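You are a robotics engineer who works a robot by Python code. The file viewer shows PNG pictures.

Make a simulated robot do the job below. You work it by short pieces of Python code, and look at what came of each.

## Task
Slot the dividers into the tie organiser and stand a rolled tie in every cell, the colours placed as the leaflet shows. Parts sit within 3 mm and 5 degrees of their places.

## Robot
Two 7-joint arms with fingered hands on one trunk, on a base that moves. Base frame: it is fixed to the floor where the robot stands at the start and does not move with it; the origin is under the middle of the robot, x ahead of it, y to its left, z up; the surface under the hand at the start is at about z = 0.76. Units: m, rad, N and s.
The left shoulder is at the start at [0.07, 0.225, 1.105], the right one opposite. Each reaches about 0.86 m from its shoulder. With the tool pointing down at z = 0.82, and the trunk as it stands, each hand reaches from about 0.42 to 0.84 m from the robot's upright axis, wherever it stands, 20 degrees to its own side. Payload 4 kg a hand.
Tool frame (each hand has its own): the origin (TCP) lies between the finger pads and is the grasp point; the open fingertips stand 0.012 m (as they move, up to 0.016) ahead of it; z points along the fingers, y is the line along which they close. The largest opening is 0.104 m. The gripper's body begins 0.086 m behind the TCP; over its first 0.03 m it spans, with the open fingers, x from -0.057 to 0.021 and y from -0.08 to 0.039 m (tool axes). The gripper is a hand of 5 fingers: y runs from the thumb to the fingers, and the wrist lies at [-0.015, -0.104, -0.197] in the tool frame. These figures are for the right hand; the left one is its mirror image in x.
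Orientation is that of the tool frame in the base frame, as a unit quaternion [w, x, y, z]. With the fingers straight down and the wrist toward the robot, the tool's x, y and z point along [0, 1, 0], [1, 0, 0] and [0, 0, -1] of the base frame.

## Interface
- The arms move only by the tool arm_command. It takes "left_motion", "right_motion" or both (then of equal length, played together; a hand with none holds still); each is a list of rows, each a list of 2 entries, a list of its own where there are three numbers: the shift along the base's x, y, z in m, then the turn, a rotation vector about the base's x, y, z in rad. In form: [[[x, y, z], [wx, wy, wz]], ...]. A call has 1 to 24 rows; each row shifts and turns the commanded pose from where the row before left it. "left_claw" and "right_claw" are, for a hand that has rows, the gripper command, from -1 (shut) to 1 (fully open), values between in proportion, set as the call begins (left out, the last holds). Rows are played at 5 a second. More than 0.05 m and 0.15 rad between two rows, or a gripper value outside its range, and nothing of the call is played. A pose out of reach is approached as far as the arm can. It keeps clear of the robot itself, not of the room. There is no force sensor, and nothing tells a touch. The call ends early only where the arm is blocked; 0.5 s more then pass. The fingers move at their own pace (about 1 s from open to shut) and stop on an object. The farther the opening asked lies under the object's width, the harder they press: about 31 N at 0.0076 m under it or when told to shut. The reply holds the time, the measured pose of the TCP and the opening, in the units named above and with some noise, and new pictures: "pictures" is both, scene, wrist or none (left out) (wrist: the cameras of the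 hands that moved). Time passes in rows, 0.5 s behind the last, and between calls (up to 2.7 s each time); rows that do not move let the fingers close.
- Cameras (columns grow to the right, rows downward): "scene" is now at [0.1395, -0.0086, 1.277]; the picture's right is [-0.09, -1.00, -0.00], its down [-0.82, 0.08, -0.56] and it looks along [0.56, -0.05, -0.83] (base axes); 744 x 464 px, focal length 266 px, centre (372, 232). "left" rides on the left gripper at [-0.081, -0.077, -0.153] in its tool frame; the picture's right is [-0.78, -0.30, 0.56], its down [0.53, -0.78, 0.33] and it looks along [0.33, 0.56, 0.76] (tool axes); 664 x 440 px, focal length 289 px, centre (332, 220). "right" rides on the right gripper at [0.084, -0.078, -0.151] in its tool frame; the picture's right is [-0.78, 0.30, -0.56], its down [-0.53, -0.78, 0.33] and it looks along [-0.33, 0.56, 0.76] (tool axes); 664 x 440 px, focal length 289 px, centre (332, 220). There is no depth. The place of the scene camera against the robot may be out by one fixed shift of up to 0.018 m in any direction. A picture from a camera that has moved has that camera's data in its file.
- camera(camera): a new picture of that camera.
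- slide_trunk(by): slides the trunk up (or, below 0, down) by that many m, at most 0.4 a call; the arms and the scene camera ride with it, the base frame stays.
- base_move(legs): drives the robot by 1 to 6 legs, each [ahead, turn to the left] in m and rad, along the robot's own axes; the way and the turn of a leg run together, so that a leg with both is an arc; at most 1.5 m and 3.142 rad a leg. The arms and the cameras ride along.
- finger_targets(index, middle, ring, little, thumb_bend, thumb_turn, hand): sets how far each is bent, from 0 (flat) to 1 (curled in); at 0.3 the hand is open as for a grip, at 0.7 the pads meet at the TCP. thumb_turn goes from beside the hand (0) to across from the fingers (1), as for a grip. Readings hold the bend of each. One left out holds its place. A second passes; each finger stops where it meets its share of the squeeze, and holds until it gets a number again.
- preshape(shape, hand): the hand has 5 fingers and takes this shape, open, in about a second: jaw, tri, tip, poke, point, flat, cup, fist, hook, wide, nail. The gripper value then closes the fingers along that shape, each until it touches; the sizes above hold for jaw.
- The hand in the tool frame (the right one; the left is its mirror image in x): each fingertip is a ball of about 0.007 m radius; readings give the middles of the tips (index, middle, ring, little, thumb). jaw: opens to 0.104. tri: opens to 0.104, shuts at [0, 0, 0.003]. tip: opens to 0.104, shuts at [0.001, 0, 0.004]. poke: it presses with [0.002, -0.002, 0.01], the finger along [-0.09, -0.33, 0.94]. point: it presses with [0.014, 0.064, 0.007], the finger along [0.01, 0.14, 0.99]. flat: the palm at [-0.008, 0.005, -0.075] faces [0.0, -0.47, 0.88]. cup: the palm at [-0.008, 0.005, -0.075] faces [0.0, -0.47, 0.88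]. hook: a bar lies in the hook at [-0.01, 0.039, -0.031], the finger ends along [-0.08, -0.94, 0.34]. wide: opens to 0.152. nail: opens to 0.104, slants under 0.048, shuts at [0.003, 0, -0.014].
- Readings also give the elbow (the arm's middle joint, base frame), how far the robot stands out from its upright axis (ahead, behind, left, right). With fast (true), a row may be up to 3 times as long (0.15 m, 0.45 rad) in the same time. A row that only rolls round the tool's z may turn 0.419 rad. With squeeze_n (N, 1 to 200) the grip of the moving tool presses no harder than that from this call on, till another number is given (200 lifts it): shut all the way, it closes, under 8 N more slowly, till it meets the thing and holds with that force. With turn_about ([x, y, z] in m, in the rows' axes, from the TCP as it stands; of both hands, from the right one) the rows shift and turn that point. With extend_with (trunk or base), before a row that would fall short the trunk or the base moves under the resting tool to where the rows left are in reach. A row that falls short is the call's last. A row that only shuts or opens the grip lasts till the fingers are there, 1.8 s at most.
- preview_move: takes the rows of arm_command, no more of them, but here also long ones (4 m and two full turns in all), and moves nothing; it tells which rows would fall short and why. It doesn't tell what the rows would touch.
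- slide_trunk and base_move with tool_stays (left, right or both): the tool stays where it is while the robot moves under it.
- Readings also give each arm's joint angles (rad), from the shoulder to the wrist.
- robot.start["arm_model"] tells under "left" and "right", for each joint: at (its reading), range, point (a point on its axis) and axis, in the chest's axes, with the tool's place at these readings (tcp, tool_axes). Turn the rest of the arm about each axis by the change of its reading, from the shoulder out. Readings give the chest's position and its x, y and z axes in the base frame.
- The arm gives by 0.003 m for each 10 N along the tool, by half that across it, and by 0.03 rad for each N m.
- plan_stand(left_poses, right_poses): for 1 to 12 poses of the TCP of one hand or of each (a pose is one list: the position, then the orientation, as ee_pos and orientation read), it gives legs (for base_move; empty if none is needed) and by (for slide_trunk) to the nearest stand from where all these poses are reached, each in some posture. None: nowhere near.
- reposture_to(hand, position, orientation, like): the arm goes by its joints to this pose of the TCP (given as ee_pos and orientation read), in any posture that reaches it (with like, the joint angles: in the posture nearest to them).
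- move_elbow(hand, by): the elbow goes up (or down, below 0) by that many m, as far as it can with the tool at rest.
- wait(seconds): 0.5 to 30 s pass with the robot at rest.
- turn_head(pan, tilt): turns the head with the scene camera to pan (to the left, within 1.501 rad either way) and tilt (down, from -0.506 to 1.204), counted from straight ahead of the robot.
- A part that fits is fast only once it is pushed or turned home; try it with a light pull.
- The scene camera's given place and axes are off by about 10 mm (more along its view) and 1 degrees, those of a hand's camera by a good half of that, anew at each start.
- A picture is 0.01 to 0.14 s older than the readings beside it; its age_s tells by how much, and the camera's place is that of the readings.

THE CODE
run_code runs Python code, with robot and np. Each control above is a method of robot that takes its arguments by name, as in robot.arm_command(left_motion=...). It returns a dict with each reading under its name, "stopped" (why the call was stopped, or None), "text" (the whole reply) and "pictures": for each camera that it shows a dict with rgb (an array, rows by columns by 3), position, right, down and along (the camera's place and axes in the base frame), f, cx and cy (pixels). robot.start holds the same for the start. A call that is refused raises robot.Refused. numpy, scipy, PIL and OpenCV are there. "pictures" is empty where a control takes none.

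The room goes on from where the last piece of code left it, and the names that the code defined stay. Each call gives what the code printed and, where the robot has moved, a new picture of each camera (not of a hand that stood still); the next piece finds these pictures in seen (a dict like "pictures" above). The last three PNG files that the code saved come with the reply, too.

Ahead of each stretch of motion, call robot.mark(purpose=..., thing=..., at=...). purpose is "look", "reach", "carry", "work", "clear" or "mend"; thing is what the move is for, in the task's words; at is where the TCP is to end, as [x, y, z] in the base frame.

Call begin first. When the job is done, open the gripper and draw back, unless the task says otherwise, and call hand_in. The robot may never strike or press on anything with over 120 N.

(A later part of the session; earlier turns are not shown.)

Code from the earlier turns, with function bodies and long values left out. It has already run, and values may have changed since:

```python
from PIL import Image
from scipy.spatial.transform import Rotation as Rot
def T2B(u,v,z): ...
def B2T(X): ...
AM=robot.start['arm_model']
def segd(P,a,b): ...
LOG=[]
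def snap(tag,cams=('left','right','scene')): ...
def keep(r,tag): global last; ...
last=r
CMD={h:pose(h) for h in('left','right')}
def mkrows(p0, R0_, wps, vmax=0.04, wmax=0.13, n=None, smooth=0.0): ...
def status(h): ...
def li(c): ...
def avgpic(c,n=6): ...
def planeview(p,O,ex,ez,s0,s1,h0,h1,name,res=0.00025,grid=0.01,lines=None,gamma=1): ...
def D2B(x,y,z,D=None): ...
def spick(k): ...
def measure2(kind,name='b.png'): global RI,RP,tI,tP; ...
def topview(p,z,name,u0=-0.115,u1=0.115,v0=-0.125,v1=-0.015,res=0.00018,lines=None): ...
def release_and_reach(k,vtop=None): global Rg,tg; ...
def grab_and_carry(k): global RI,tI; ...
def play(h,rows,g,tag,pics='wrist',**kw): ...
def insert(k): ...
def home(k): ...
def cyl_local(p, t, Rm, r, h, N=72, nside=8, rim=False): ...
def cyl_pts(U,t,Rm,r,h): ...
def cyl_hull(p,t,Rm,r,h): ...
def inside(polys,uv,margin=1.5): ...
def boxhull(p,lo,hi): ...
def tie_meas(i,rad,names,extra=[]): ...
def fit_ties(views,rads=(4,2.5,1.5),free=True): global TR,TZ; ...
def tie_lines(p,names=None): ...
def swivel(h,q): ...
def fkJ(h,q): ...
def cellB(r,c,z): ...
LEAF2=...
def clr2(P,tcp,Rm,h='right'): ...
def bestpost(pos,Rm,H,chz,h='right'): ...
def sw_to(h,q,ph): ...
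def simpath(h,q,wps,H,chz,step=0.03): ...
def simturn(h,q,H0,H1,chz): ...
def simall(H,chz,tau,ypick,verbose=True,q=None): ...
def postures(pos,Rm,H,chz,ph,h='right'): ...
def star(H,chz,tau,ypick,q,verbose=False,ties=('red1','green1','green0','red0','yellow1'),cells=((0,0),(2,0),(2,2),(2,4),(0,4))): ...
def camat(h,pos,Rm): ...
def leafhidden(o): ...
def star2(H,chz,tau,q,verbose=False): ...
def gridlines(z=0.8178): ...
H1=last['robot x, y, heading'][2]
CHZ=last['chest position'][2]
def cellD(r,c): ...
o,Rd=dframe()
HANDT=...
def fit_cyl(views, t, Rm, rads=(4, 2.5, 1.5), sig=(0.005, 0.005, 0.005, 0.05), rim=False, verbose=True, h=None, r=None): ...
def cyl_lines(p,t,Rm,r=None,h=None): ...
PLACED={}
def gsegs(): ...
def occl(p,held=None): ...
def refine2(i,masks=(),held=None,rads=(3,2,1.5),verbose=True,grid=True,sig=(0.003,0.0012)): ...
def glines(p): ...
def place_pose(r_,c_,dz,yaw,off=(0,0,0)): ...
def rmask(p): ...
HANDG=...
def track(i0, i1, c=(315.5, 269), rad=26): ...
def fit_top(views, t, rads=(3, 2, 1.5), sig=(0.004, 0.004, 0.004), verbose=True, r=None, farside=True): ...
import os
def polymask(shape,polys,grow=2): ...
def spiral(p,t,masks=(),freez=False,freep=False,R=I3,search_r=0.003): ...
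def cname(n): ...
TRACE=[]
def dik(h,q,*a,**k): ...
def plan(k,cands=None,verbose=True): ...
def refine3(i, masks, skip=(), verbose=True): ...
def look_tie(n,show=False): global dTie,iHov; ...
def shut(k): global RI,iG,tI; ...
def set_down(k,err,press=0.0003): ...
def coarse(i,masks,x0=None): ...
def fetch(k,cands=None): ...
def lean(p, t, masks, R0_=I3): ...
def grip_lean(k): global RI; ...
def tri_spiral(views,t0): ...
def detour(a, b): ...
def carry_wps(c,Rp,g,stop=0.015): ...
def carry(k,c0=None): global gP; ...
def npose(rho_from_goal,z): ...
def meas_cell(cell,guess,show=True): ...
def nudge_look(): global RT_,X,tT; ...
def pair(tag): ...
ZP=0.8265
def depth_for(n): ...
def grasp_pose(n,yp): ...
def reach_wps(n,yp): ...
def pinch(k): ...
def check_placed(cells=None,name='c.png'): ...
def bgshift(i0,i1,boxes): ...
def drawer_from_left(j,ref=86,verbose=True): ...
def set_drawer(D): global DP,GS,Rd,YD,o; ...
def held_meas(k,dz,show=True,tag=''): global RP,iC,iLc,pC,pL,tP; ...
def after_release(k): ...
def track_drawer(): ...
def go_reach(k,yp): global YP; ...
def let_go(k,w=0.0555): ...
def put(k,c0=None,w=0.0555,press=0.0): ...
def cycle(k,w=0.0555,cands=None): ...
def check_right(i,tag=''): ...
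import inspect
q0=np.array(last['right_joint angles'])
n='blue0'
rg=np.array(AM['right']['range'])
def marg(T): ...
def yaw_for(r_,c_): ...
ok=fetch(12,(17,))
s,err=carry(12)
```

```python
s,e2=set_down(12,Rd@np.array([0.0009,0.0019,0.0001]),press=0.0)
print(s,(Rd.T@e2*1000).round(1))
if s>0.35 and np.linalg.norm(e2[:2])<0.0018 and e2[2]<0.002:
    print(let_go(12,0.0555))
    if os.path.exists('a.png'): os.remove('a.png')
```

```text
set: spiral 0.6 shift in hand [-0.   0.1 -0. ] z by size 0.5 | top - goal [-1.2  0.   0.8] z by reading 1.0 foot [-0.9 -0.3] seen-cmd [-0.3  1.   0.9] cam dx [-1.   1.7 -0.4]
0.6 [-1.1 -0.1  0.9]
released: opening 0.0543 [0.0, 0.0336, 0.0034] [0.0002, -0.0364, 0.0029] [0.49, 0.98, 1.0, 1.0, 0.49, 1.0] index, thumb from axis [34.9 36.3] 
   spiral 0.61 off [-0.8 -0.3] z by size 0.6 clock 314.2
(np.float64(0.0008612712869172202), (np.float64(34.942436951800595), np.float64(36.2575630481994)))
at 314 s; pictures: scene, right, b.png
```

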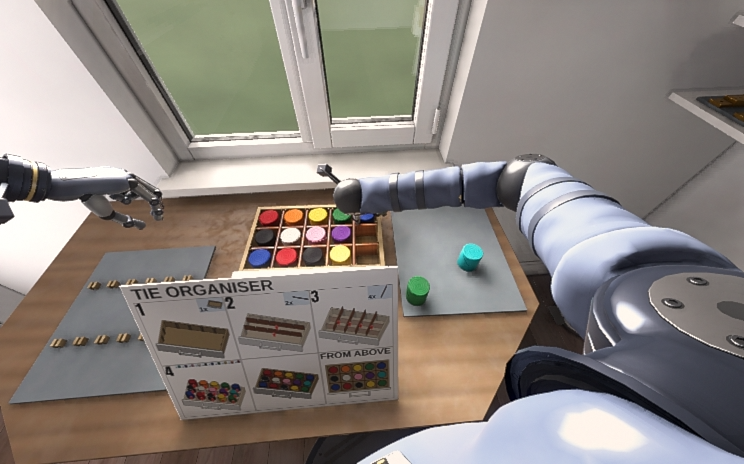

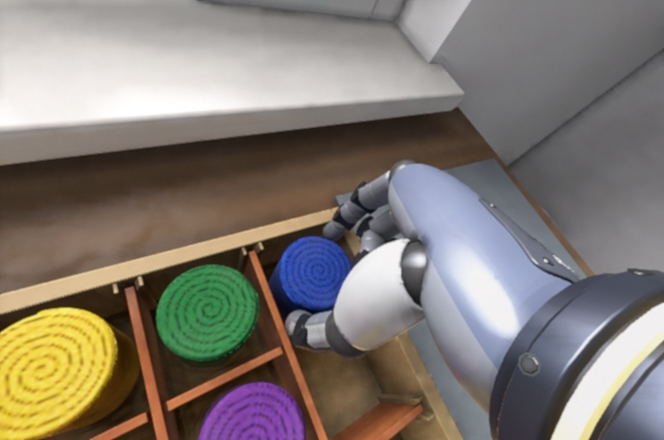

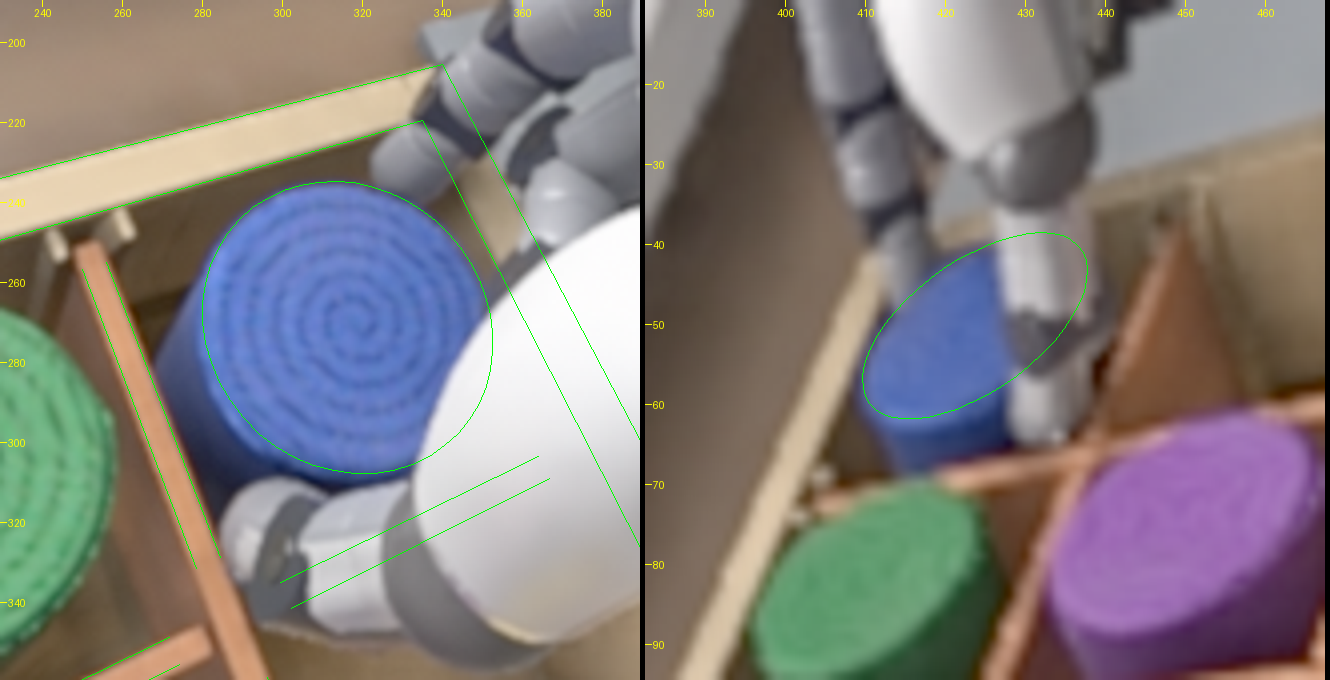

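```python
print(last['right_joint angles'])
b=plan(13,(10,20,30,37.5,45,55)); print(b, depth_for('teal'))
q0=np.array(last['right_joint angles']); n='teal'
for yp in (10,20,30,37.5,45,55):
  tg,Rp=grasp_pose(n,yp); TRACE.clear(); w_=reach_wps(n,yp)+[(tg,Rp)]
  q1,w1,m1,_,cd1,E1=simpath('right',q0,w_,H1,CHZ,0.04); T=np.array(TRACE)
  print('pick',yp,marg(T),q1.round(2),'dq',np.abs(np.diff(T,axis=0)).max().round(2),'min|q6|',np.abs(T[:,5]).min().round(2))
  g=place_pose(1,4,0,37.5); TRACE.clear(); w2_=carry_wps(tg,Rp,g,0)
  q2,w2,m2,q4,cd2,E2=simpath('right',q1,w2_,H1,CHZ,0.04); T=np.array(TRACE)
  print('    place',marg(T),q2.round(2),'dq',np.abs(np.diff(T,axis=0)).max().round(2),'min|q6|',np.abs(T[:,5]).min().round(2))
```

```text
[1.08, 0.731, -1.51, 1.609, 0.52, -1.559, 2.353]
teal (1, 4) yp 10 sc 0.67 mg 0.3 0.3 clr [157.  87.  87.  85.] dqmax 0.24 sw 36 -5 [ 1.2   1.82 -2.04  2.04  0.18 -0.24  1.67]
teal (1, 4) yp 20 sc 0.62 mg 0.33 0.37 clr [157.  89.  89.  85.] dqmax 0.31 sw 38 -8 [ 1.07  1.8  -1.91  1.97  0.75 -0.07  1.01]
teal (1, 4) yp 30 sc -4.95 mg -1 -1 clr [157.  91.  91.  91.] dqmax 0.94 sw 38 68 [ 1.01  1.78 -1.84  1.9   2.48 -0.14 -0.84]
teal (1, 4) yp 37.5 sc 0.04 mg 0.32 0.45 clr [157.  92.  92.  85.] dqmax 0.64 sw 36 -7 [ 1.1   1.76 -1.89  1.84  2.54 -0.28 -0.99]
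teal (1, 4) yp 45 sc 0.2 mg 0.29 0.42 clr [157.  93.  93.  85.] dqmax 0.52 sw 35 1 [ 1.12  1.74 -1.89  1.78  2.58 -0.4  -1.12]
teal (1, 4) yp 55 sc 0.26 mg 0.28 0.39 clr [157.  95.  95.  85.] dqmax 0.44 sw 34 6 [ 1.13  1.69 -1.87  1.7   2.58 -0.56 -1.24]
(np.float64(0.6727574986699222), 10, np.float64(0.29571518072843395), array([0.157 , 0.0873, 0.0873, 0.0846])) 0.0029
pick 10 (np.float64(0.3), 'j', np.int64(4), 'at', np.float64(0.56)) [ 1.2   1.82 -2.04  2.04  0.18 -0.24  1.67] dq 0.2 min|q6| 0.23
    place (np.float64(0.3), 'j', np.int64(4), 'at', np.float64(0.17)) [ 0.69  1.07 -1.09  1.76  0.97 -0.65  0.65] dq 0.21 min|q6| 0.23
pick 20 (np.float64(0.33), 'j', np.int64(4), 'at', np.float64(0.56)) [ 1.07  1.8  -1.91  1.97  0.75 -0.07  1.01] dq 0.28 min|q6| 0.04
    place (np.float64(0.37), 'j', np.int64(4), 'at', np.float64(0.25)) [ 0.61  1.05 -0.98  1.76  0.97 -0.69  0.6 ] dq 0.25 min|q6| 0.02
pick 30 (np.float64(0.34), 'j', np.int64(6), 'at', np.float64(0.1)) [ 1.01  1.78 -1.84  1.9   2.48 -0.14 -0.84] dq 0.94 min|q6| 0.14
    place (np.float64(0.0), 'j', np.int64(2), 'at', np.float64(0.83)) [-1.15  2.57  0.14  1.77  2.29  0.37  0.23] dq 0.49 min|q6| 0.08
pick 37.5 (np.float64(0.32), 'j', np.int64(5), 'at', np.float64(0.95)) [ 1.1   1.76 -1.89  1.84  2.54 -0.28 -0.99] dq 0.64 min|q6| 0.23
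    place (np.float64(0.45), 'j', np.int64(5), 'at', np.float64(0.0)) [ 0.63  1.06 -1.01  1.76  0.97 -0.68  0.61] dq 0.34 min|q6| 0.33
pick 45 (np.float64(0.29), 'j', np.int64(5), 'at', np.float64(0.95)) [ 1.12  1.74 -1.89  1.78  2.58 -0.4  -1.12] dq 0.52 min|q6| 0.28
    place (np.float64(0.42), 'j', np.int64(5), 'at', np.float64(0.0)) [ 0.83  1.1  -1.27  1.76  0.97 -0.59  0.72] dq 0.31 min|q6| 0.45
pick 55 (np.float64(0.28), 'j', np.int64(5), 'at', np.float64(0.96)) [ 1.13  1.69 -1.87  1.7   2.58 -0.56 -1.24] dq 0.44 min|q6| 0.33
    place (np.float64(0.39), 'j', np.int64(5), 'at', np.float64(0.0)) [ 0.98  1.11 -1.46  1.76  0.96 -0.53  0.8 ] dq 0.31 min|q6| 0.53
at 314 s; pictures: none, as the robot has not moved
```

```python
BIAS=T2B(0,0.0013,0)
res=cycle(13,0.0555,(10,))
```

```text
('teal', 1, 4) pick yaw 10 margin 0.3 clearance [157.  87.  87.  85.]
right T [ 0.514  -0.2587  0.8526] err [ 2.5 -1.  -2.2] rot err deg [-0.01  0.32  0.26] open 0.0555 
   elbow [ 0.2506 -0.4847  1.2576] leaf clr [0.308 0.306 0.289 0.202] q [0.974, 1.862, -1.785, 2.091, 0.304, -0.225, 1.599] chest z 1.2186 stopped None
tip [-0.0002, 0.0352, 0.0048] [0.0002, -0.0364, 0.0029]
264 chk cam moved [ 0.8 -0.4 -0.1] res 0.1 drawer - DP [-0.02 -0.05 -0.  ]
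left camera: {(0, 0): ([-0.8, 1.2], 0.45), (1, 0): ([-1.5, -0.2], 0.43), (2, 0): ([-0.2, -1.0], 0.6), (0, 1): ([-0.5, 0.2], 0.45), (1, 1): ([-1.3, -0.8], 0.56), (2, 1): ([-0.2, -0.9], 0.58), (0, 2): ([1.6, -0.1], 0.19), (1, 2): ([-0.0, -0.7], 0.52), (2, 2): ([0.9, 0.9], 0.47), (0, 3): ([0.5, 0.2], 0.22), (1, 3): ([1.1, -1.0], 0.18), (2, 3): ([1.6, 0.3], 0.39), (0, 4): ([-2.5, -1.3], 0.16)}
cam [-0.   0.3 -0.2] [-0.03  0.04  0.1 ] edges 167 {'teal': [0.0, -0.0]}
spiral 0.61 2281 tie - map [-0.  0.  0.] seen-cmd [ 1.7 -1.2 -1.9] reading-cmd [ 1.8 -1.6 -1.7] -> correction [-1.7  1.2  1.9]
before grip: spiral 0.59 axis off (tool x,y) mm [-0.5  0.2] depth 3.7 by reading 3.8 stopped None
gripped: opening 0.0452 [0.0003, 0.0287, 0.0044] [0.0009, -0.0316, 0.0026] spiral 0.58 moved [-0.7 -0.3  0. ] top in tool [-0.2  1.2  1.3] depth 3.8
top moved [-0.8 -0.3] foot moved [-0.7 -0.4] foot bias [0.1 0.3]
pinched True
carry: margin 0.3 clearance [214. 142. 144.  84.]
right T [0.5917 0.0127 0.8432] err [0.1 0.4 0.4] rot err deg [0.02 0.27 0.34] open 0.0449 
   elbow [ 0.3998 -0.3723  1.0995] leaf clr [0.276 0.188 0.19  0.139] q [0.733, 1.091, -1.101, 1.794, 0.997, -0.674, 0.656] chest z 1.2175 stopped None
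stop: spiral 0.6 shift in hand [-0.2  0.1 -0.1] z by size -0.1 | top - goal [ 0.   0.6 -0.3] z by reading 0.2 foot [-0.   0.8] seen-cmd [-0.2 -0.6 -0.3] cam dx [ 0.  -0.8 -0.4]
set: spiral 0.6 shift in hand [0.2 0.3 0.1] z by size 0.4 | top - goal [0.3 0.2 0.1] z by reading 0.5 foot [0.1 0.5] seen-cmd [ 0.2 -1.   0. ] cam dx [ 0.6 -0.8  0. ]
released: opening 0.0522 [0.0001, 0.0324, 0.0042] [0.0012, -0.034, 0.0024] [0.5, 1.0, 1.0, 1.0, 0.5, 1.0] index, thumb from axis [34.1 33.5] 
   spiral 0.6 off [1.2 0.5] z by size 0.2 clock 325.2
(np.float64(0.0012910191570749037), (np.float64(34.116457472579334), np.float64(33.48354252742067)))
at 325 s; pictures: scene, right, b.png
```

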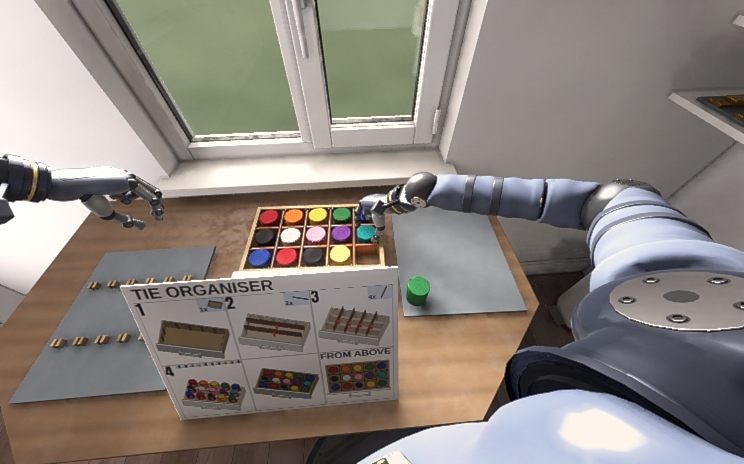

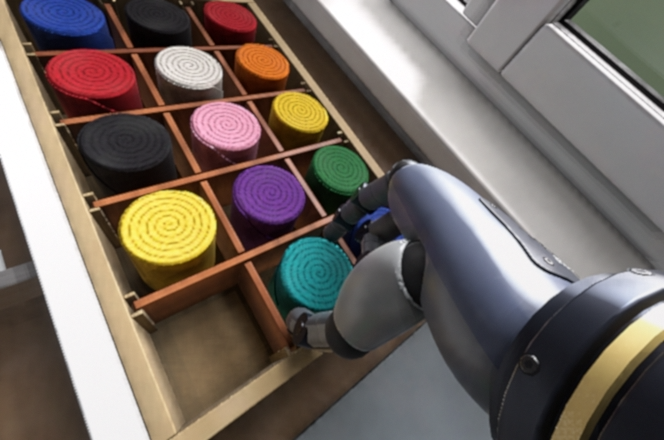

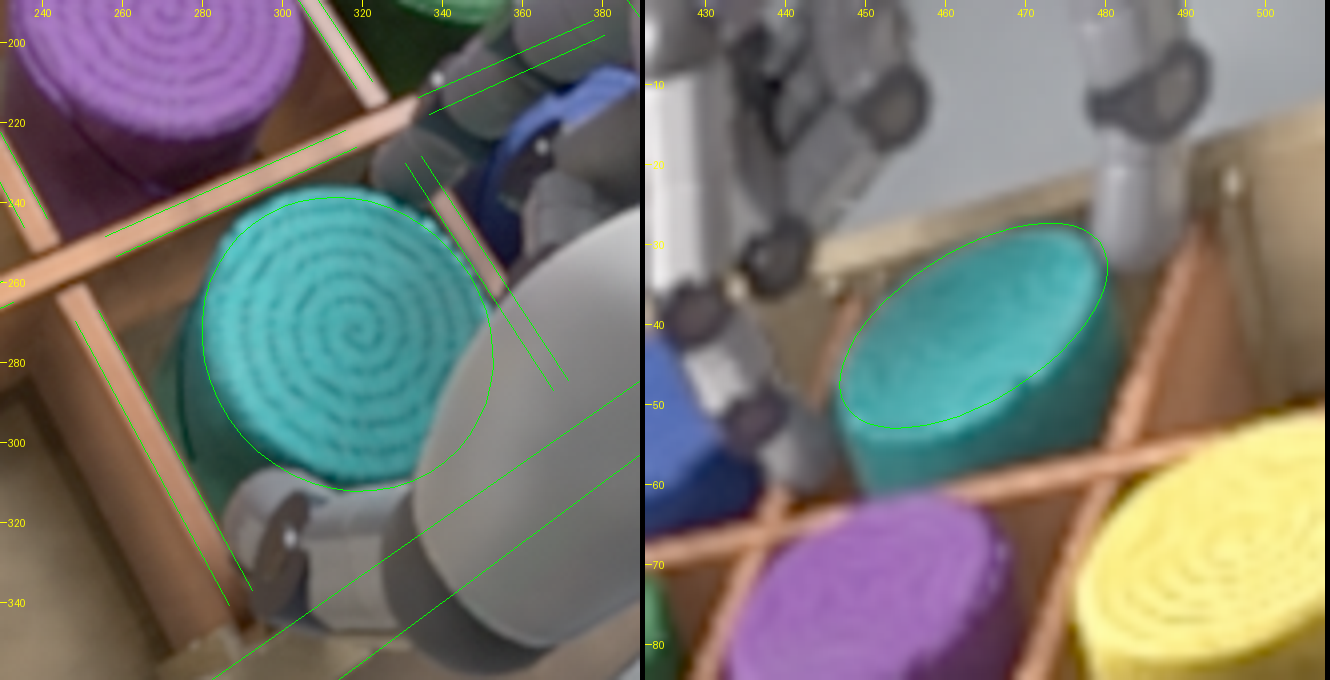

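```python
check_right(li('right'))
b=plan(14,(30,45,52,57,62,70)); print(b, depth_for('green0'))
q0=np.array(last['right_joint angles']); n='green0'
for yp in (45,52,57,62,70):
  tg,Rp=grasp_pose(n,yp); TRACE.clear(); w_=reach_wps(n,yp)+[(tg,Rp)]
  q1,w1,m1,_,cd1,E1=simpath('right',q0,w_,H1,CHZ,0.04); T=np.array(TRACE)
  print('pick',yp,marg(T),(w1*1000).round(),q1.round(2),'dq',np.abs(np.diff(T,axis=0)).max().round(2),'min|q6|',np.abs(T[:,5]).min().round(2))
  g=place_pose(2,4,0,45); TRACE.clear(); w2_=carry_wps(tg,Rp,g,0)
  q2,w2,m2,q4,cd2,E2=simpath('right',q1,w2_,H1,CHZ,0.04); T=np.array(TRACE)
  print('    place',marg(T),(w2*1000).round(),q2.round(2),'dq',np.abs(np.diff(T,axis=0)).max().round(2),'min|q6|',np.abs(T[:,5]).min().round(2))
print([B2T(p_).round(3).tolist() for p_,_ in reach_wps(n,57)])
```

```text
right camera: {(0, 1): [-0.4, 0.5], (1, 1): [-1.0, 0.2], (2, 1): [-0.1, 0.8], (0, 2): [1.3, 0.5], (1, 2): [0.4, 0.2], (2, 2): [1.0, 2.4], (0, 3): [1.3, 0.4], (1, 3): [1.6, -0.3], (2, 3): [1.7, 1.3], (1, 4): [1.2, 0.5]}
green0 (2, 4) yp 30 sc -0.04 mg 0.08 0.05 clr [217. 100.  71.  19.] dqmax 0.25 sw 30 -7 [ 0.37  1.57 -1.28  2.32 -0.02 -0.51  1.7 ]
green0 (2, 4) yp 45 sc 0.4 mg 0.17 0.14 clr [217. 100.  80.  19.] dqmax 0.21 sw 30 -4 [ 0.51  1.58 -1.36  2.24  0.41 -0.28  1.11]
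green0 (2, 4) yp 52 sc 0.36 mg 0.22 0.19 clr [217. 100.  84.  19.] dqmax 0.18 sw 28 -3 [ 0.5   1.57 -1.31  2.19  0.9  -0.23  0.56]
green0 (2, 4) yp 57 sc 0.32 mg 0.25 0.23 clr [217. 100.  86.  19.] dqmax 0.24 sw 27 -2 [ 0.5   1.56 -1.29  2.16  1.28 -0.24  0.13]
green0 (2, 4) yp 62 sc 0.29 mg 0.28 0.26 clr [217. 100.  88.  19.] dqmax 0.24 sw 26 -2 [ 0.52  1.55 -1.28  2.13  1.56 -0.29 -0.21]
green0 (2, 4) yp 70 sc 0.23 mg 0.34 0.31 clr [217. 100.  90.  19.] dqmax 0.22 sw 24 -1 [ 0.54  1.52 -1.26  2.08  1.82 -0.4  -0.55]
(np.float64(0.3987329363190508), 45, np.float64(0.14372805867783844), array([0.2169, 0.0998, 0.0802, 0.0193])) 0.004
pick 45 (np.float64(0.17), 'j', np.int64(4), 'at', np.float64(0.7)) [217. 125.  90.  34.] [ 0.51  1.58 -1.36  2.24  0.41 -0.28  1.11] dq 0.16 min|q6| 0.28
    place (np.float64(0.14), 'j', np.int64(4), 'at', np.float64(0.1)) [224. 100.  80.  19.] [ 0.55  1.13 -1.02  1.95  0.91 -0.65  0.63] dq 0.21 min|q6| 0.3
pick 52 (np.float64(0.22), 'j', np.int64(4), 'at', np.float64(0.7)) [217. 130.  94.  38.] [ 0.5   1.57 -1.31  2.19  0.9  -0.23  0.56] dq 0.14 min|q6| 0.23
    place (np.float64(0.19), 'j', np.int64(4), 'at', np.float64(0.1)) [225. 100.  84.  19.] [ 0.6   1.14 -1.09  1.95  0.9  -0.63  0.66] dq 0.18 min|q6| 0.27
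pick 57 (np.float64(0.25), 'j', np.int64(4), 'at', np.float64(0.7)) [217. 132.  95.  41.] [ 0.5   1.56 -1.29  2.16  1.28 -0.24  0.13] dq 0.24 min|q6| 0.24
    place (np.float64(0.23), 'j', np.int64(4), 'at', np.float64(0.1)) [225. 100.  86.  19.] [ 0.62  1.14 -1.11  1.95  0.9  -0.63  0.67] dq 0.24 min|q6| 0.29
pick 62 (np.float64(0.28), 'j', np.int64(4), 'at', np.float64(0.73)) [217. 134.  97.  46.] [ 0.52  1.55 -1.28  2.13  1.56 -0.29 -0.21] dq 0.24 min|q6| 0.29
    place (np.float64(0.26), 'j', np.int64(4), 'at', np.float64(0.09)) [225. 100.  88.  19.] [ 0.62  1.14 -1.11  1.95  0.9  -0.62  0.67] dq 0.19 min|q6| 0.34
pick 70 (np.float64(0.34), 'j', np.int64(4), 'at', np.float64(0.75)) [217. 135.  98.  50.] [ 0.54  1.52 -1.26  2.08  1.82 -0.4  -0.55] dq 0.22 min|q6| 0.4
    place (np.float64(0.31), 'j', np.int64(4), 'at', np.float64(0.09)) [225. 100.  90.  19.] [ 0.64  1.15 -1.13  1.95  0.9  -0.62  0.68] dq 0.22 min|q6| 0.45
[[0.592, 0.012, 0.84], [0.592, 0.012, 0.863], [0.567, -0.006, 0.885], [0.443, -0.094, 0.885], [0.426, -0.105, 0.878], [0.426, -0.105, 0.854]]
at 325 s; pictures: none, as the robot has not moved
```

```python
print(B2T(LEAF2.min(0)).round(3),B2T(LEAF2.max(0)).round(3),LEAF2.shape)
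LT=np.array([B2T(x) for x in LEAF2]); print(LT.min(0),LT.max(0))
def camclr(tcp,Rm):
    c0=tcp+Rm@np.array([0.084,-0.078,-0.151]); c1=tcp+Rm@np.array([0.1,-0.1,-0.18]); W2=tcp+Rm@np.array([-0.015,-0.104,-0.197])
    return round((segd(LEAF2,c0,c1)-0.03)*1000),round((segd(LEAF2,c1,W2)-0.02)*1000),B2T(c0).round(3),B2T(c1).round(3),B2T(W2).round(3)
for cell,yw in (((2,3),52.5),((2,4),45),((2,4),47)):
    for dz in (0,0.015,0.03,0.05,0.076):
        print(cell,yw,dz,camclr(*place_pose(*cell,dz,yw)))
# look at an earlier front-row picture from the left camera for the true size of the camera housing
ids=[i for i,l in enumerate(LOG) if l.get('tag','').startswith('side')] if isinstance(LOG[0],dict) else None
print(type(LOG[0]), LOG[0].keys() if isinstance(LOG[0],dict) else LOG[0])
```

```text
[ 0.282 -0.068  0.866] [0.343 0.423 1.025] (360, 3)
[ 0.2594 -0.04    0.866 ] [0.366 0.395 1.025]
(2, 3) 52.5 0 (28, 38, array([0.442, 0.042, 0.994]), array([0.421, 0.03 , 1.026]), array([ 0.51 , -0.045,  1.012]))
(2, 3) 52.5 0.015 (30, 40, array([0.442, 0.042, 1.009]), array([0.421, 0.03 , 1.041]), array([ 0.51 , -0.045,  1.027]))
(2, 3) 52.5 0.03 (35, 45, array([0.442, 0.042, 1.024]), array([0.421, 0.03 , 1.056]), array([ 0.51 , -0.045,  1.042]))
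(2, 3) 52.5 0.05 (46, 57, array([0.442, 0.042, 1.044]), array([0.421, 0.03 , 1.076]), array([ 0.51 , -0.045,  1.062]))
(2, 3) 52.5 0.076 (60, 76, array([0.442, 0.042, 1.07 ]), array([0.421, 0.03 , 1.102]), array([ 0.51 , -0.045,  1.088]))
(2, 4) 45 0 (19, 29, array([ 0.436, -0.014,  0.994]), array([ 0.415, -0.024,  1.026]), array([ 0.492, -0.11 ,  1.012]))
(2, 4) 45 0.015 (22, 32, array([ 0.436, -0.014,  1.009]), array([ 0.415, -0.024,  1.041]), array([ 0.492, -0.11 ,  1.027]))
(2, 4) 45 0.03 (28, 38, array([ 0.436, -0.014,  1.024]), array([ 0.415, -0.024,  1.056]), array([ 0.492, -0.11 ,  1.042]))
(2, 4) 45 0.05 (39, 51, array([ 0.436, -0.014,  1.044]), array([ 0.415, -0.024,  1.076]), array([ 0.492, -0.11 ,  1.062]))
(2, 4) 45 0.076 (54, 71, array([ 0.436, -0.014,  1.07 ]), array([ 0.415, -0.024,  1.102]), array([ 0.492, -0.11 ,  1.088]))
(2, 4) 47 0 (20, 30, array([ 0.437, -0.017,  0.994]), array([ 0.416, -0.028,  1.026]), array([ 0.497, -0.111,  1.012]))
(2, 4) 47 0.015 (23, 33, array([ 0.437, -0.017,  1.009]), array([ 0.416, -0.028,  1.041]), array([ 0.497, -0.111,  1.027]))
(2, 4) 47 0.03 (29, 39, array([ 0.437, -0.017,  1.024]), array([ 0.416, -0.028,  1.056]), array([ 0.497, -0.111,  1.042]))
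(2, 4) 47 0.05 (40, 52, array([ 0.437, -0.017,  1.044]), array([ 0.416, -0.028,  1.076]), array([ 0.497, -0.111,  1.062]))
(2, 4) 47 0.076 (55, 72, array([ 0.437, -0.017,  1.07 ]), array([ 0.416, -0.028,  1.102]), array([ 0.497, -0.111,  1.088]))
<class 'dict'> dict_keys(['tag', 'cam', 'p', 'r'])
at 325 s; pictures: none, as the robot has not moved
```

```python
def depth_for(n): return 0.0029
src=inspect.getsource(carry).replace('w.min()>0.025','w.min()>0.015'); exec(src)
s=go_reach(14,57)
ok=s>0.35 and np.abs(dTie).max()<0.004 and pinch(14); print('pinched',ok)
if ok:
    res=put(14,w=0.0555); print(res)
    if res is not None and os.path.exists('a.png'): os.remove('a.png')
```

```text
right T [ 0.4273 -0.1059  0.8546] err [ 1.  -0.7 -0.2] rot err deg [-0.18  0.05  0.06] open 0.0552 
   elbow [ 0.3203 -0.4592  1.2196] leaf clr [0.308 0.199 0.15  0.111] q [0.487, 1.627, -1.215, 2.222, 1.361, -0.286, 0.093] chest z 1.2175 stopped None
tip [0.0003, 0.0362, 0.0038] [-0.0004, -0.0358, 0.0029]
278 chk cam moved [-0.2 -0.1  0.1] res 0.09 drawer - DP [ 0.02 -0.06 -0.02]
left camera: {(0, 0): ([-0.8, 1.3], 0.46), (1, 0): ([-1.5, -0.2], 0.44), (2, 0): ([-0.2, -1.0], 0.6), (0, 1): ([-0.5, 0.2], 0.46), (1, 1): ([-1.3, -0.8], 0.57), (2, 1): ([-0.2, -0.9], 0.58), (0, 2): ([1.7, -0.1], 0.2), (1, 2): ([0.0, -0.8], 0.52), (2, 2): ([1.0, 0.9], 0.47), (0, 3): ([0.8, -0.1], 0.22), (1, 3): ([1.2, -1.1], 0.17), (2, 3): ([1.6, 0.3], 0.38), (0, 4): ([-0.1, -0.4], 0.17), (1, 4): ([0.9, -0.1], 0.18)}
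cam [ 1.  -1.5  0.2] [ 0.02  0.08 -0.03] edges 264 {'green0': [-0.0, 0.1]}
spiral 0.62 2376 tie - map [0.  0.1 0. ] seen-cmd [ 1.4 -2.3 -0.2] reading-cmd [ 0.6 -0.9 -0.2] -> correction [-1.4  2.4  0.2]
before grip: spiral 0.59 axis off (tool x,y) mm [0.5 0.3] depth 3.4 by reading 2.9 stopped None
gripped: opening 0.0453 [0.0, 0.0294, 0.0042] [0.0003, -0.0311, 0.003] spiral 0.57 moved [-0.3  0.2  0. ] top in tool [1.7 1.5 1.7] depth 4.0
top moved [-0.4  0.1] foot moved [-0.2  0. ] foot bias [-0.2 -0.3]
pinched True
carry: margin 0.22 clearance [225. 100.  84.  20.]
right T [0.5264 0.0104 0.8425] err [ 1.5 -1.1 -0.1] rot err deg [-0.25 -0.03 -0.02] open 0.0448 
   elbow [ 0.3836 -0.3887  1.1039] leaf clr [0.286 0.145 0.143 0.076] q [0.654, 1.166, -1.112, 1.981, 0.925, -0.651, 0.675] chest z 1.2171 stopped None
stop: spiral 0.59 shift in hand [ 0.2 -0.   0.1] z by size -0.2 | top - goal [ 0.3 -0.5 -0.4] z by reading -0.9 foot [ 0.2 -0.6] seen-cmd [ 0.4 -1.9 -0.4] cam dx [-0.5 -0.7  0.8]
set: spiral 0.59 shift in hand [0.1 0.3 0. ] z by size -0.3 | top - goal [-0.1 -0.   1.4] z by reading 0.8 foot [-0.4 -0. ] seen-cmd [-0.1 -2.   0.8] cam dx [-0.  -1.   1.1]
released: opening 0.0534 [-0.0001, 0.0335, 0.0039] [0.0012, -0.0344, 0.002] [0.49, 1.0, 1.0, 1.0, 0.5, 0.99] index, thumb from axis [34.5 34.6] 
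   spiral 0.6 off [0.4 0.3] z by size 0.9 clock 335.7
(np.float64(0.0005098598464956096), (np.float64(34.49768015073753), np.float64(34.60231984926247)))
at 336 s; pictures: scene, right, b.png
```

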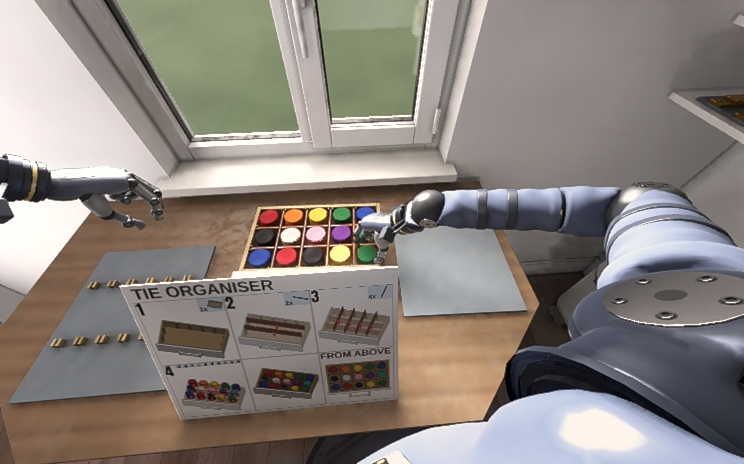

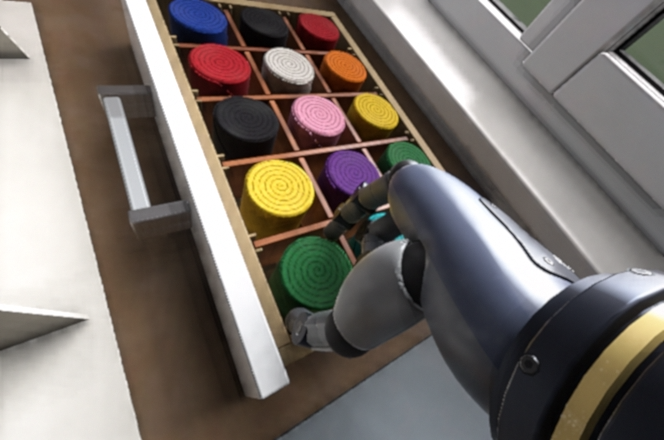

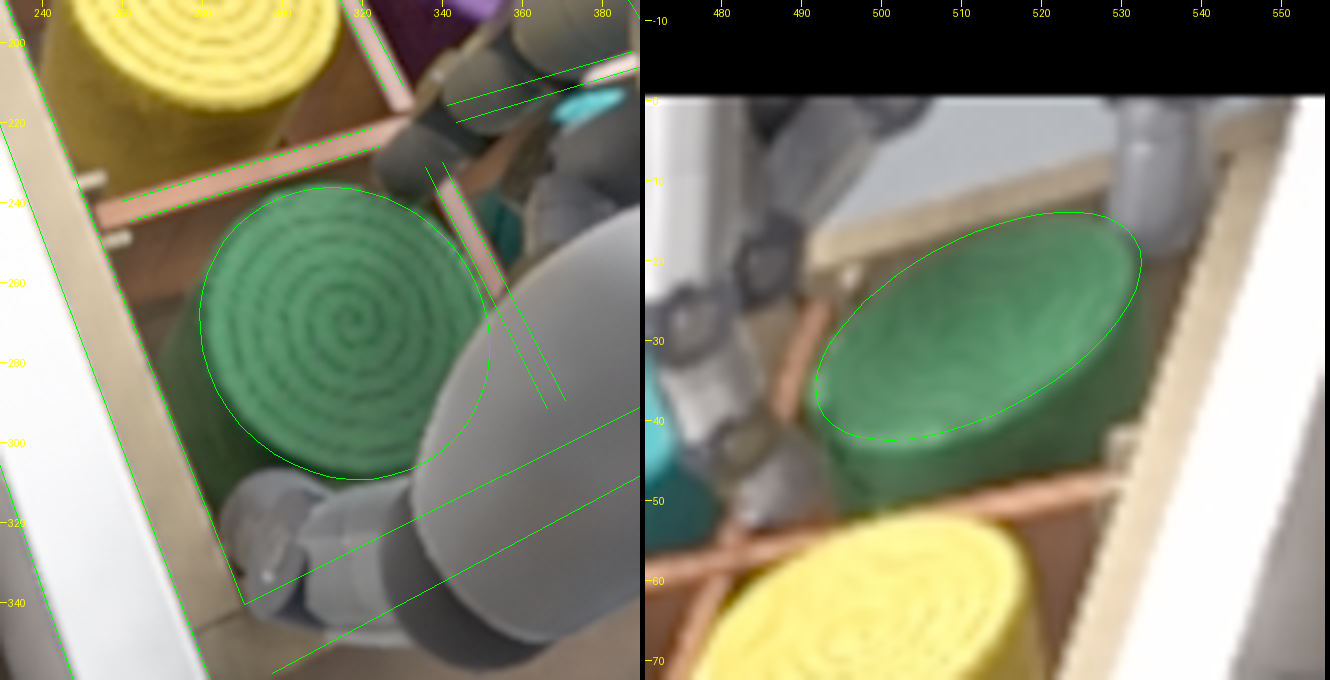

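```python
c,Rc=CMD['right']
end=T2B(0.585,-0.085,0.895)
for cell in [(0,4),(1,4),(2,4),(0,3),(2,3),(2,2)]:
    X=Rc.T@(cellB(*cell,ZP)-end)-np.array([0.084,-0.078,-0.151]); a=np.array([-0.33,0.56,0.76]); r_=np.array([-0.78,0.30,-0.56]); d_=np.array([-0.53,-0.78,0.33])
    print(cell,round(332+289*(X@r_)/(X@a)),round(220+289*(X@d_)/(X@a)),round(np.linalg.norm(X),3))
wps=[(c+[0,0,0.012],Rc),(c+[0,0,0.035],Rc),(np.append(c[:2]+0.25*(end-c)[:2],0.883),Rc),(end,Rc)]
q,w,m_,q4,cd,E=simpath('right',np.array(last['right_joint angles']),wps,H1,CHZ,0.04); print(m_,(w*1000).round())
rows=mkrows(c,Rc,wps[:1],n=1)+mkrows(*wps[0],wps[1:],vmax=0.04,wmax=0.12)
t=robot.preview_move(right_motion=rows)['text']; assert t.startswith('every row'),t
robot.mark(purpose='clear',thing='tie organiser',at=end.tolist())
play('right',rows,wps[-1],'clear1')
track_drawer(); p=check_placed(name='c.png')
```

```text
(0, 4) 334 188 0.311
(1, 4) 274 201 0.281
(2, 4) 197 218 0.267
(0, 3) 308 139 0.344
(2, 3) 176 155 0.305
(2, 2) 159 102 0.351
0.49696018401568276 [226. 100.  96.  22.]
right T [ 0.5839 -0.0842  0.8961] err [-1.1  0.8  1.1] rot err deg [-0.15 -0.17  0.05] open 0.0566 
   elbow [ 0.3559 -0.4306  1.1682] leaf clr [0.304 0.255 0.23  0.154] q [0.712, 1.405, -1.049, 1.869, 1.534, -0.606, 0.126] chest z 1.2171 stopped None
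292 chk cam moved [-0.1 -0.3  0.2] res 0.09 drawer - DP [ 0.01 -0.06  0.  ]
left camera: {(0, 0): ([-0.8, 1.4], 0.46), (1, 0): ([-1.5, -0.2], 0.43), (2, 0): ([-0.2, -0.9], 0.59), (0, 1): ([-0.5, 0.2], 0.48), (1, 1): ([-1.3, -0.8], 0.57), (2, 1): ([-0.2, -0.8], 0.58), (0, 2): ([1.6, -0.1], 0.2), (1, 2): ([0.0, -0.8], 0.51), (2, 2): ([0.9, 0.9], 0.47), (0, 3): ([0.7, -0.2], 0.2), (1, 3): ([1.2, -1.1], 0.17), (2, 3): ([1.6, 0.4], 0.38), (0, 4): ([-0.1, -0.5], 0.17), (1, 4): ([0.8, 0.0], 0.18), (2, 4): ([0.2, 0.1], 0.24)}
at 337 s; pictures: scene, right, c.png
```

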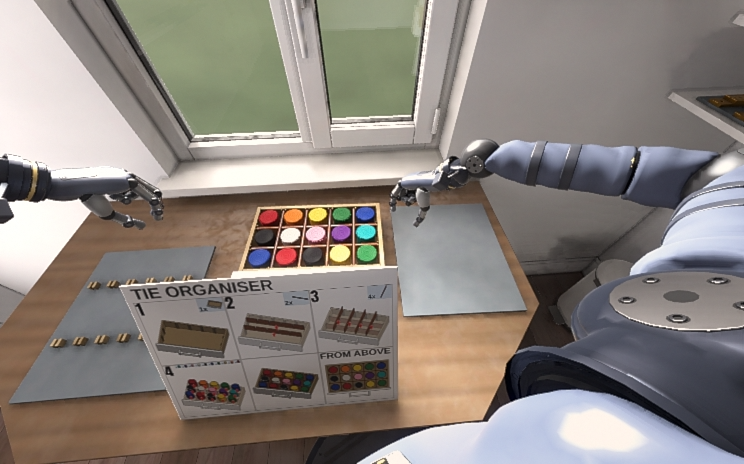

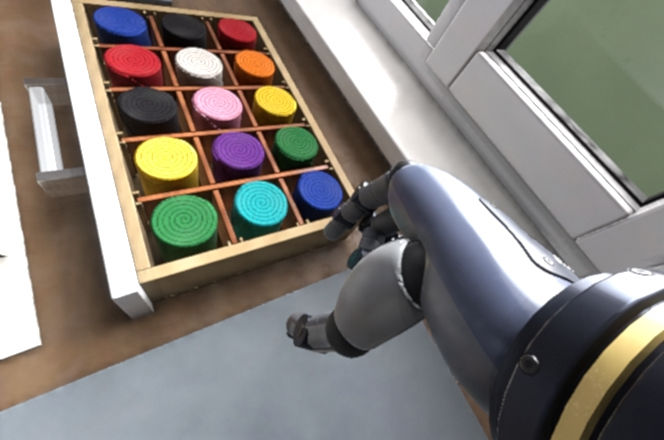

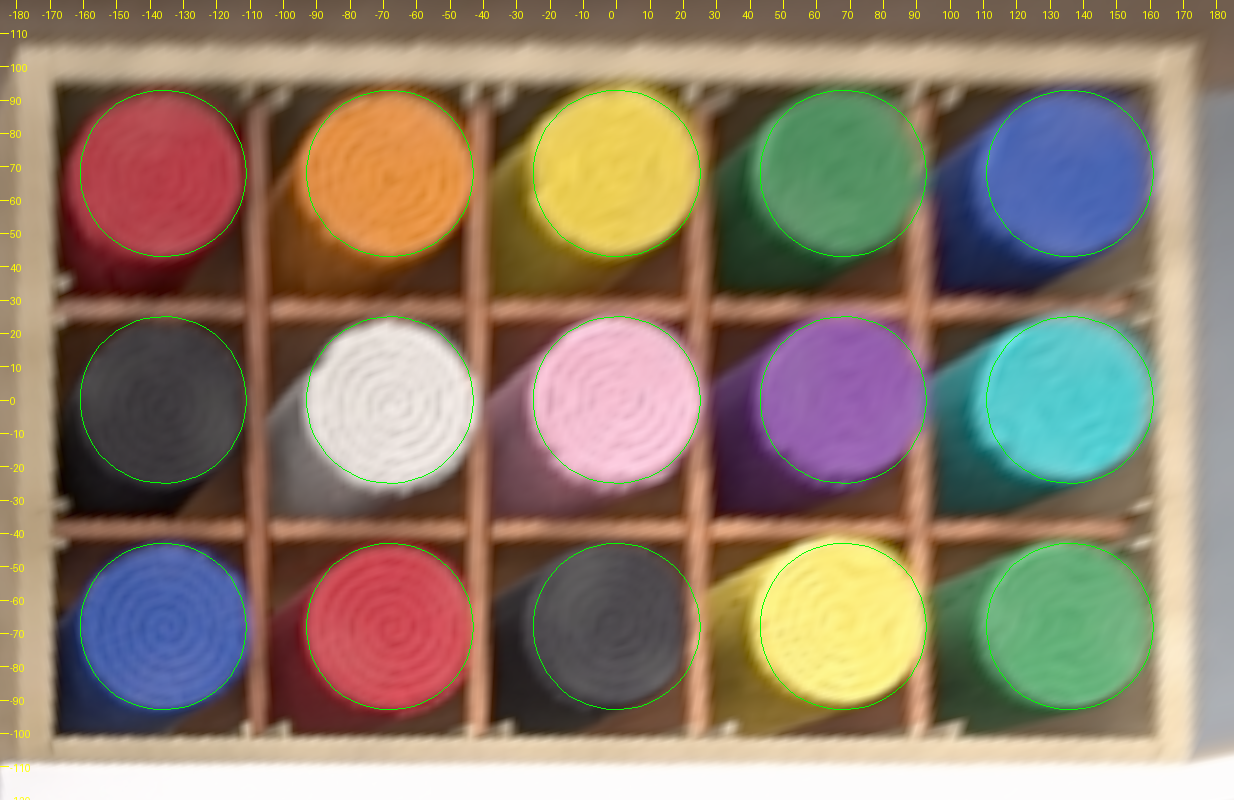

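```python
_=snap('final',('right',)); i=avgpic('right',6)
p=refine2(i,masks=[HANDG,HANDT],verbose=True)
out={}
for cell in sorted(PLACED):
    g_=cellB(*cell,ZP); t,s,_,kk=spiral(p,g_,[HANDT,HANDG],search_r=0.006); out[cell]=((Rd.T@(t-g_)*1000)[:2].round(1).tolist(),float(s),int(kk))
print(out)
an=np.linspace(0,2*np.pi,50)
planeview(p,D2B(0,0,ZP),-Rd[:,1],Rd[:,0],-0.185,0.185,-0.12,0.12,'b.png',res=0.0003,gamma=0.7,lines=[[(-cellD(*c_)[1]+0.025*np.cos(a),cellD(*c_)[0]+0.025*np.sin(a)) for a in an] for c_ in PLACED])
ims=[robot.camera(camera='scene')['pictures']['scene']['rgb'].astype(float) for _ in range(6)]
im=Image.fromarray(np.mean(ims,0).astype(np.uint8))
W=Image.new('RGB',(1500,900)); W.paste(im.crop((305,340,405,405)).resize((800,520),Image.LANCZOS),(0,0)); W.paste(im.crop((235,195,395,285)).resize((700,394),Image.LANCZOS),(800,0)); W.paste(im.crop((120,265,405,425)).resize((676,380),Image.LANCZOS),(0,520)); W.save('a.png')
if os.path.exists('c.png'): os.remove('c.png')
```

```text
right cam shift [-0.37 -1.48 -0.41] [ 0.04 -0.11  0.03] {0: (62, 0.2), 1: (38, 0.31), 2: (52, 0.17), 3: (89, 0.31), 4: (64, 0.07), 5: (44, 0.24), 6: (45, 0.16), 7: (92, 0.6), 8: (95, 0.27), 10: (7, 0.19), 20: (138, 0.3)}
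{(0, 0): ([0.7, 0.6], 0.14, 478), (0, 1): ([-0.8, 0.9], 0.45, 568), (0, 2): ([0.9, 0.7], 0.5, 675), (0, 3): ([0.8, 0.6], 0.54, 812), (0, 4): ([-0.7, 0.6], 0.57, 952), (1, 0): ([-2.3, 0.2], 0.1, 634), (1, 1): ([-1.8, -0.4], 0.52, 759), (1, 2): ([-0.4, -0.3], 0.56, 919), (1, 3): ([0.9, -0.5], 0.58, 1128), (1, 4): ([0.5, 0.5], 0.62, 1403), (2, 0): ([-0.7, -0.6], 0.22, 845), (2, 1): ([-0.8, -0.6], 0.55, 1034), (2, 2): ([0.4, 1.4], 0.51, 1270), (2, 3): ([1.1, 0.7], 0.61, 1602), (2, 4): ([-0.3, 0.5], 0.63, 2076)}
at 337 s; pictures: b.png, a.png
```

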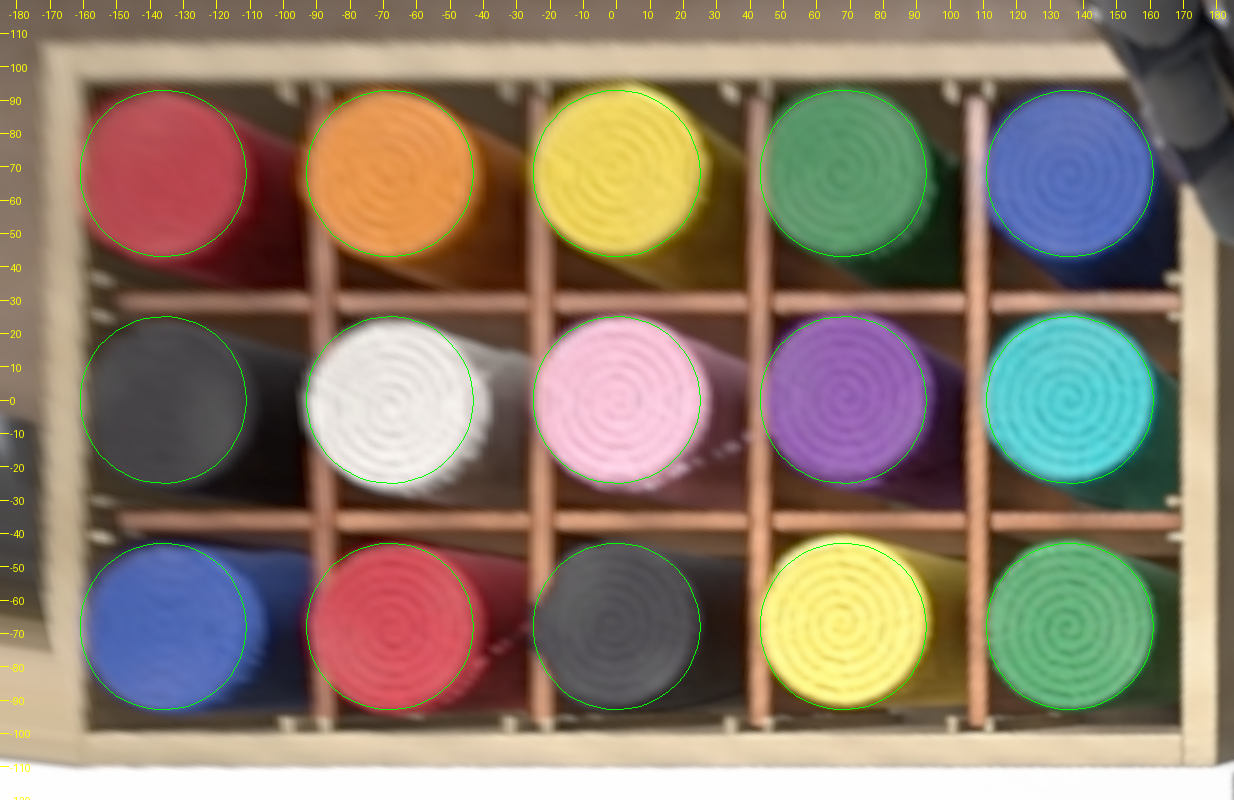

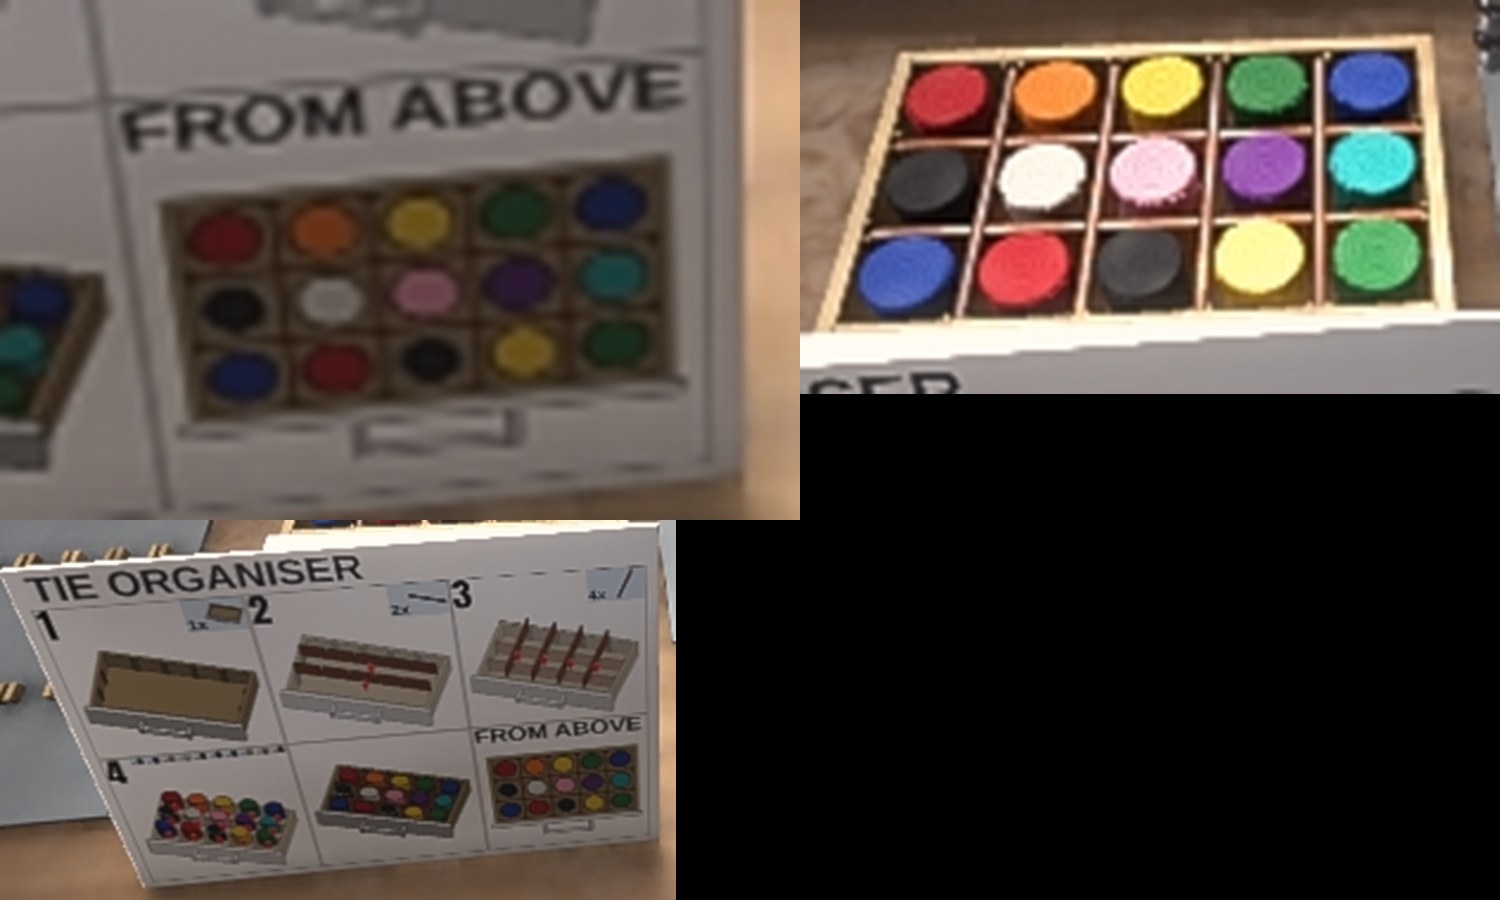

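```python
cR,RR=CMD['right']; cL,RL=CMD['left']
eR=T2B(0.54,-0.19,0.98); eL=cL+T2B(0,0.04,0.04)-T2B(0,0,0)
print(B2T(cL),B2T(eL))
for h,g in (('right',(eR,RR)),('left',(eL,RL))):
    q,w,m_,q4,cd,E=simpath(h,np.array(last[h+'_joint angles']),[g],H1,CHZ,0.03); print(h,round(m_,2),(w*1000).round())
    assert m_>0.03 and w.min()>0.025
fr=[0.14,0.24,0.26,0.24,0.12]
rR=[[((eR-cR)*f).tolist(),[0,0,0]] for f in fr]; rL=[[((eL-cL)*f).tolist(),[0,0,0]] for f in fr]
t=robot.preview_move(right_motion=rR,left_motion=rL)['text']; print(t[:200]); assert 'short' not in t
robot.mark(purpose='clear',thing='tie organiser',at=eR.tolist())
r=keep(robot.arm_command(right_motion=rR,left_motion=rL,right_claw=1,left_claw=1,pictures='both'),'final')
CMD['right']=(eR,RR); CMD['left']=(eL,RL)
print(r['stopped'],r['right_opening'],r['left_opening']); status('right'); status('left')
for f in ('a.png','b.png','c.png'):
    if os.path.exists(f): os.remove(f)
```

```text
[0.5125 0.4371 1.0009] [0.5125 0.4771 1.0409]
right 0.5 [248. 224. 185. 132.]
left 0.71 [230. 179. 123. 130.]
every row is in reach
left fingertips at the last pose, as now bent (base frame): [[0.636, 0.27, 1.038], [0.651, 0.278, 1.039], [0.654, 0.309, 1.095], [0.664, 0.316, 1.102], [0.63, 0.302, 1.036]]
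righ
None 0.0977 0.0966
right T [ 0.5401 -0.1887  0.9796] err [ 0.1  1.3 -0.4] rot err deg [-0.06 -0.19 -0.06] open 0.0977 
   elbow [ 0.273  -0.4772  1.2801] leaf clr [0.307 0.336 0.233 0.23 ] q [0.749, 1.852, -1.093, 2.016, 2.112, -0.585, -0.335] chest z 1.2171 stopped None
left T [0.5112 0.4773 1.0405] err [-1.3  0.1 -0.4] rot err deg [-0.07 -0.01  0.2 ] open 0.0966 
   elbow [0.1348 0.5111 1.1778] leaf clr [0.291 0.242 0.18  0.188] q [1.415, 0.592, -1.182, 0.96, 1.885, -1.302, -0.965] chest z 1.2171 stopped None
at 339 s; pictures: scene, right, left
```

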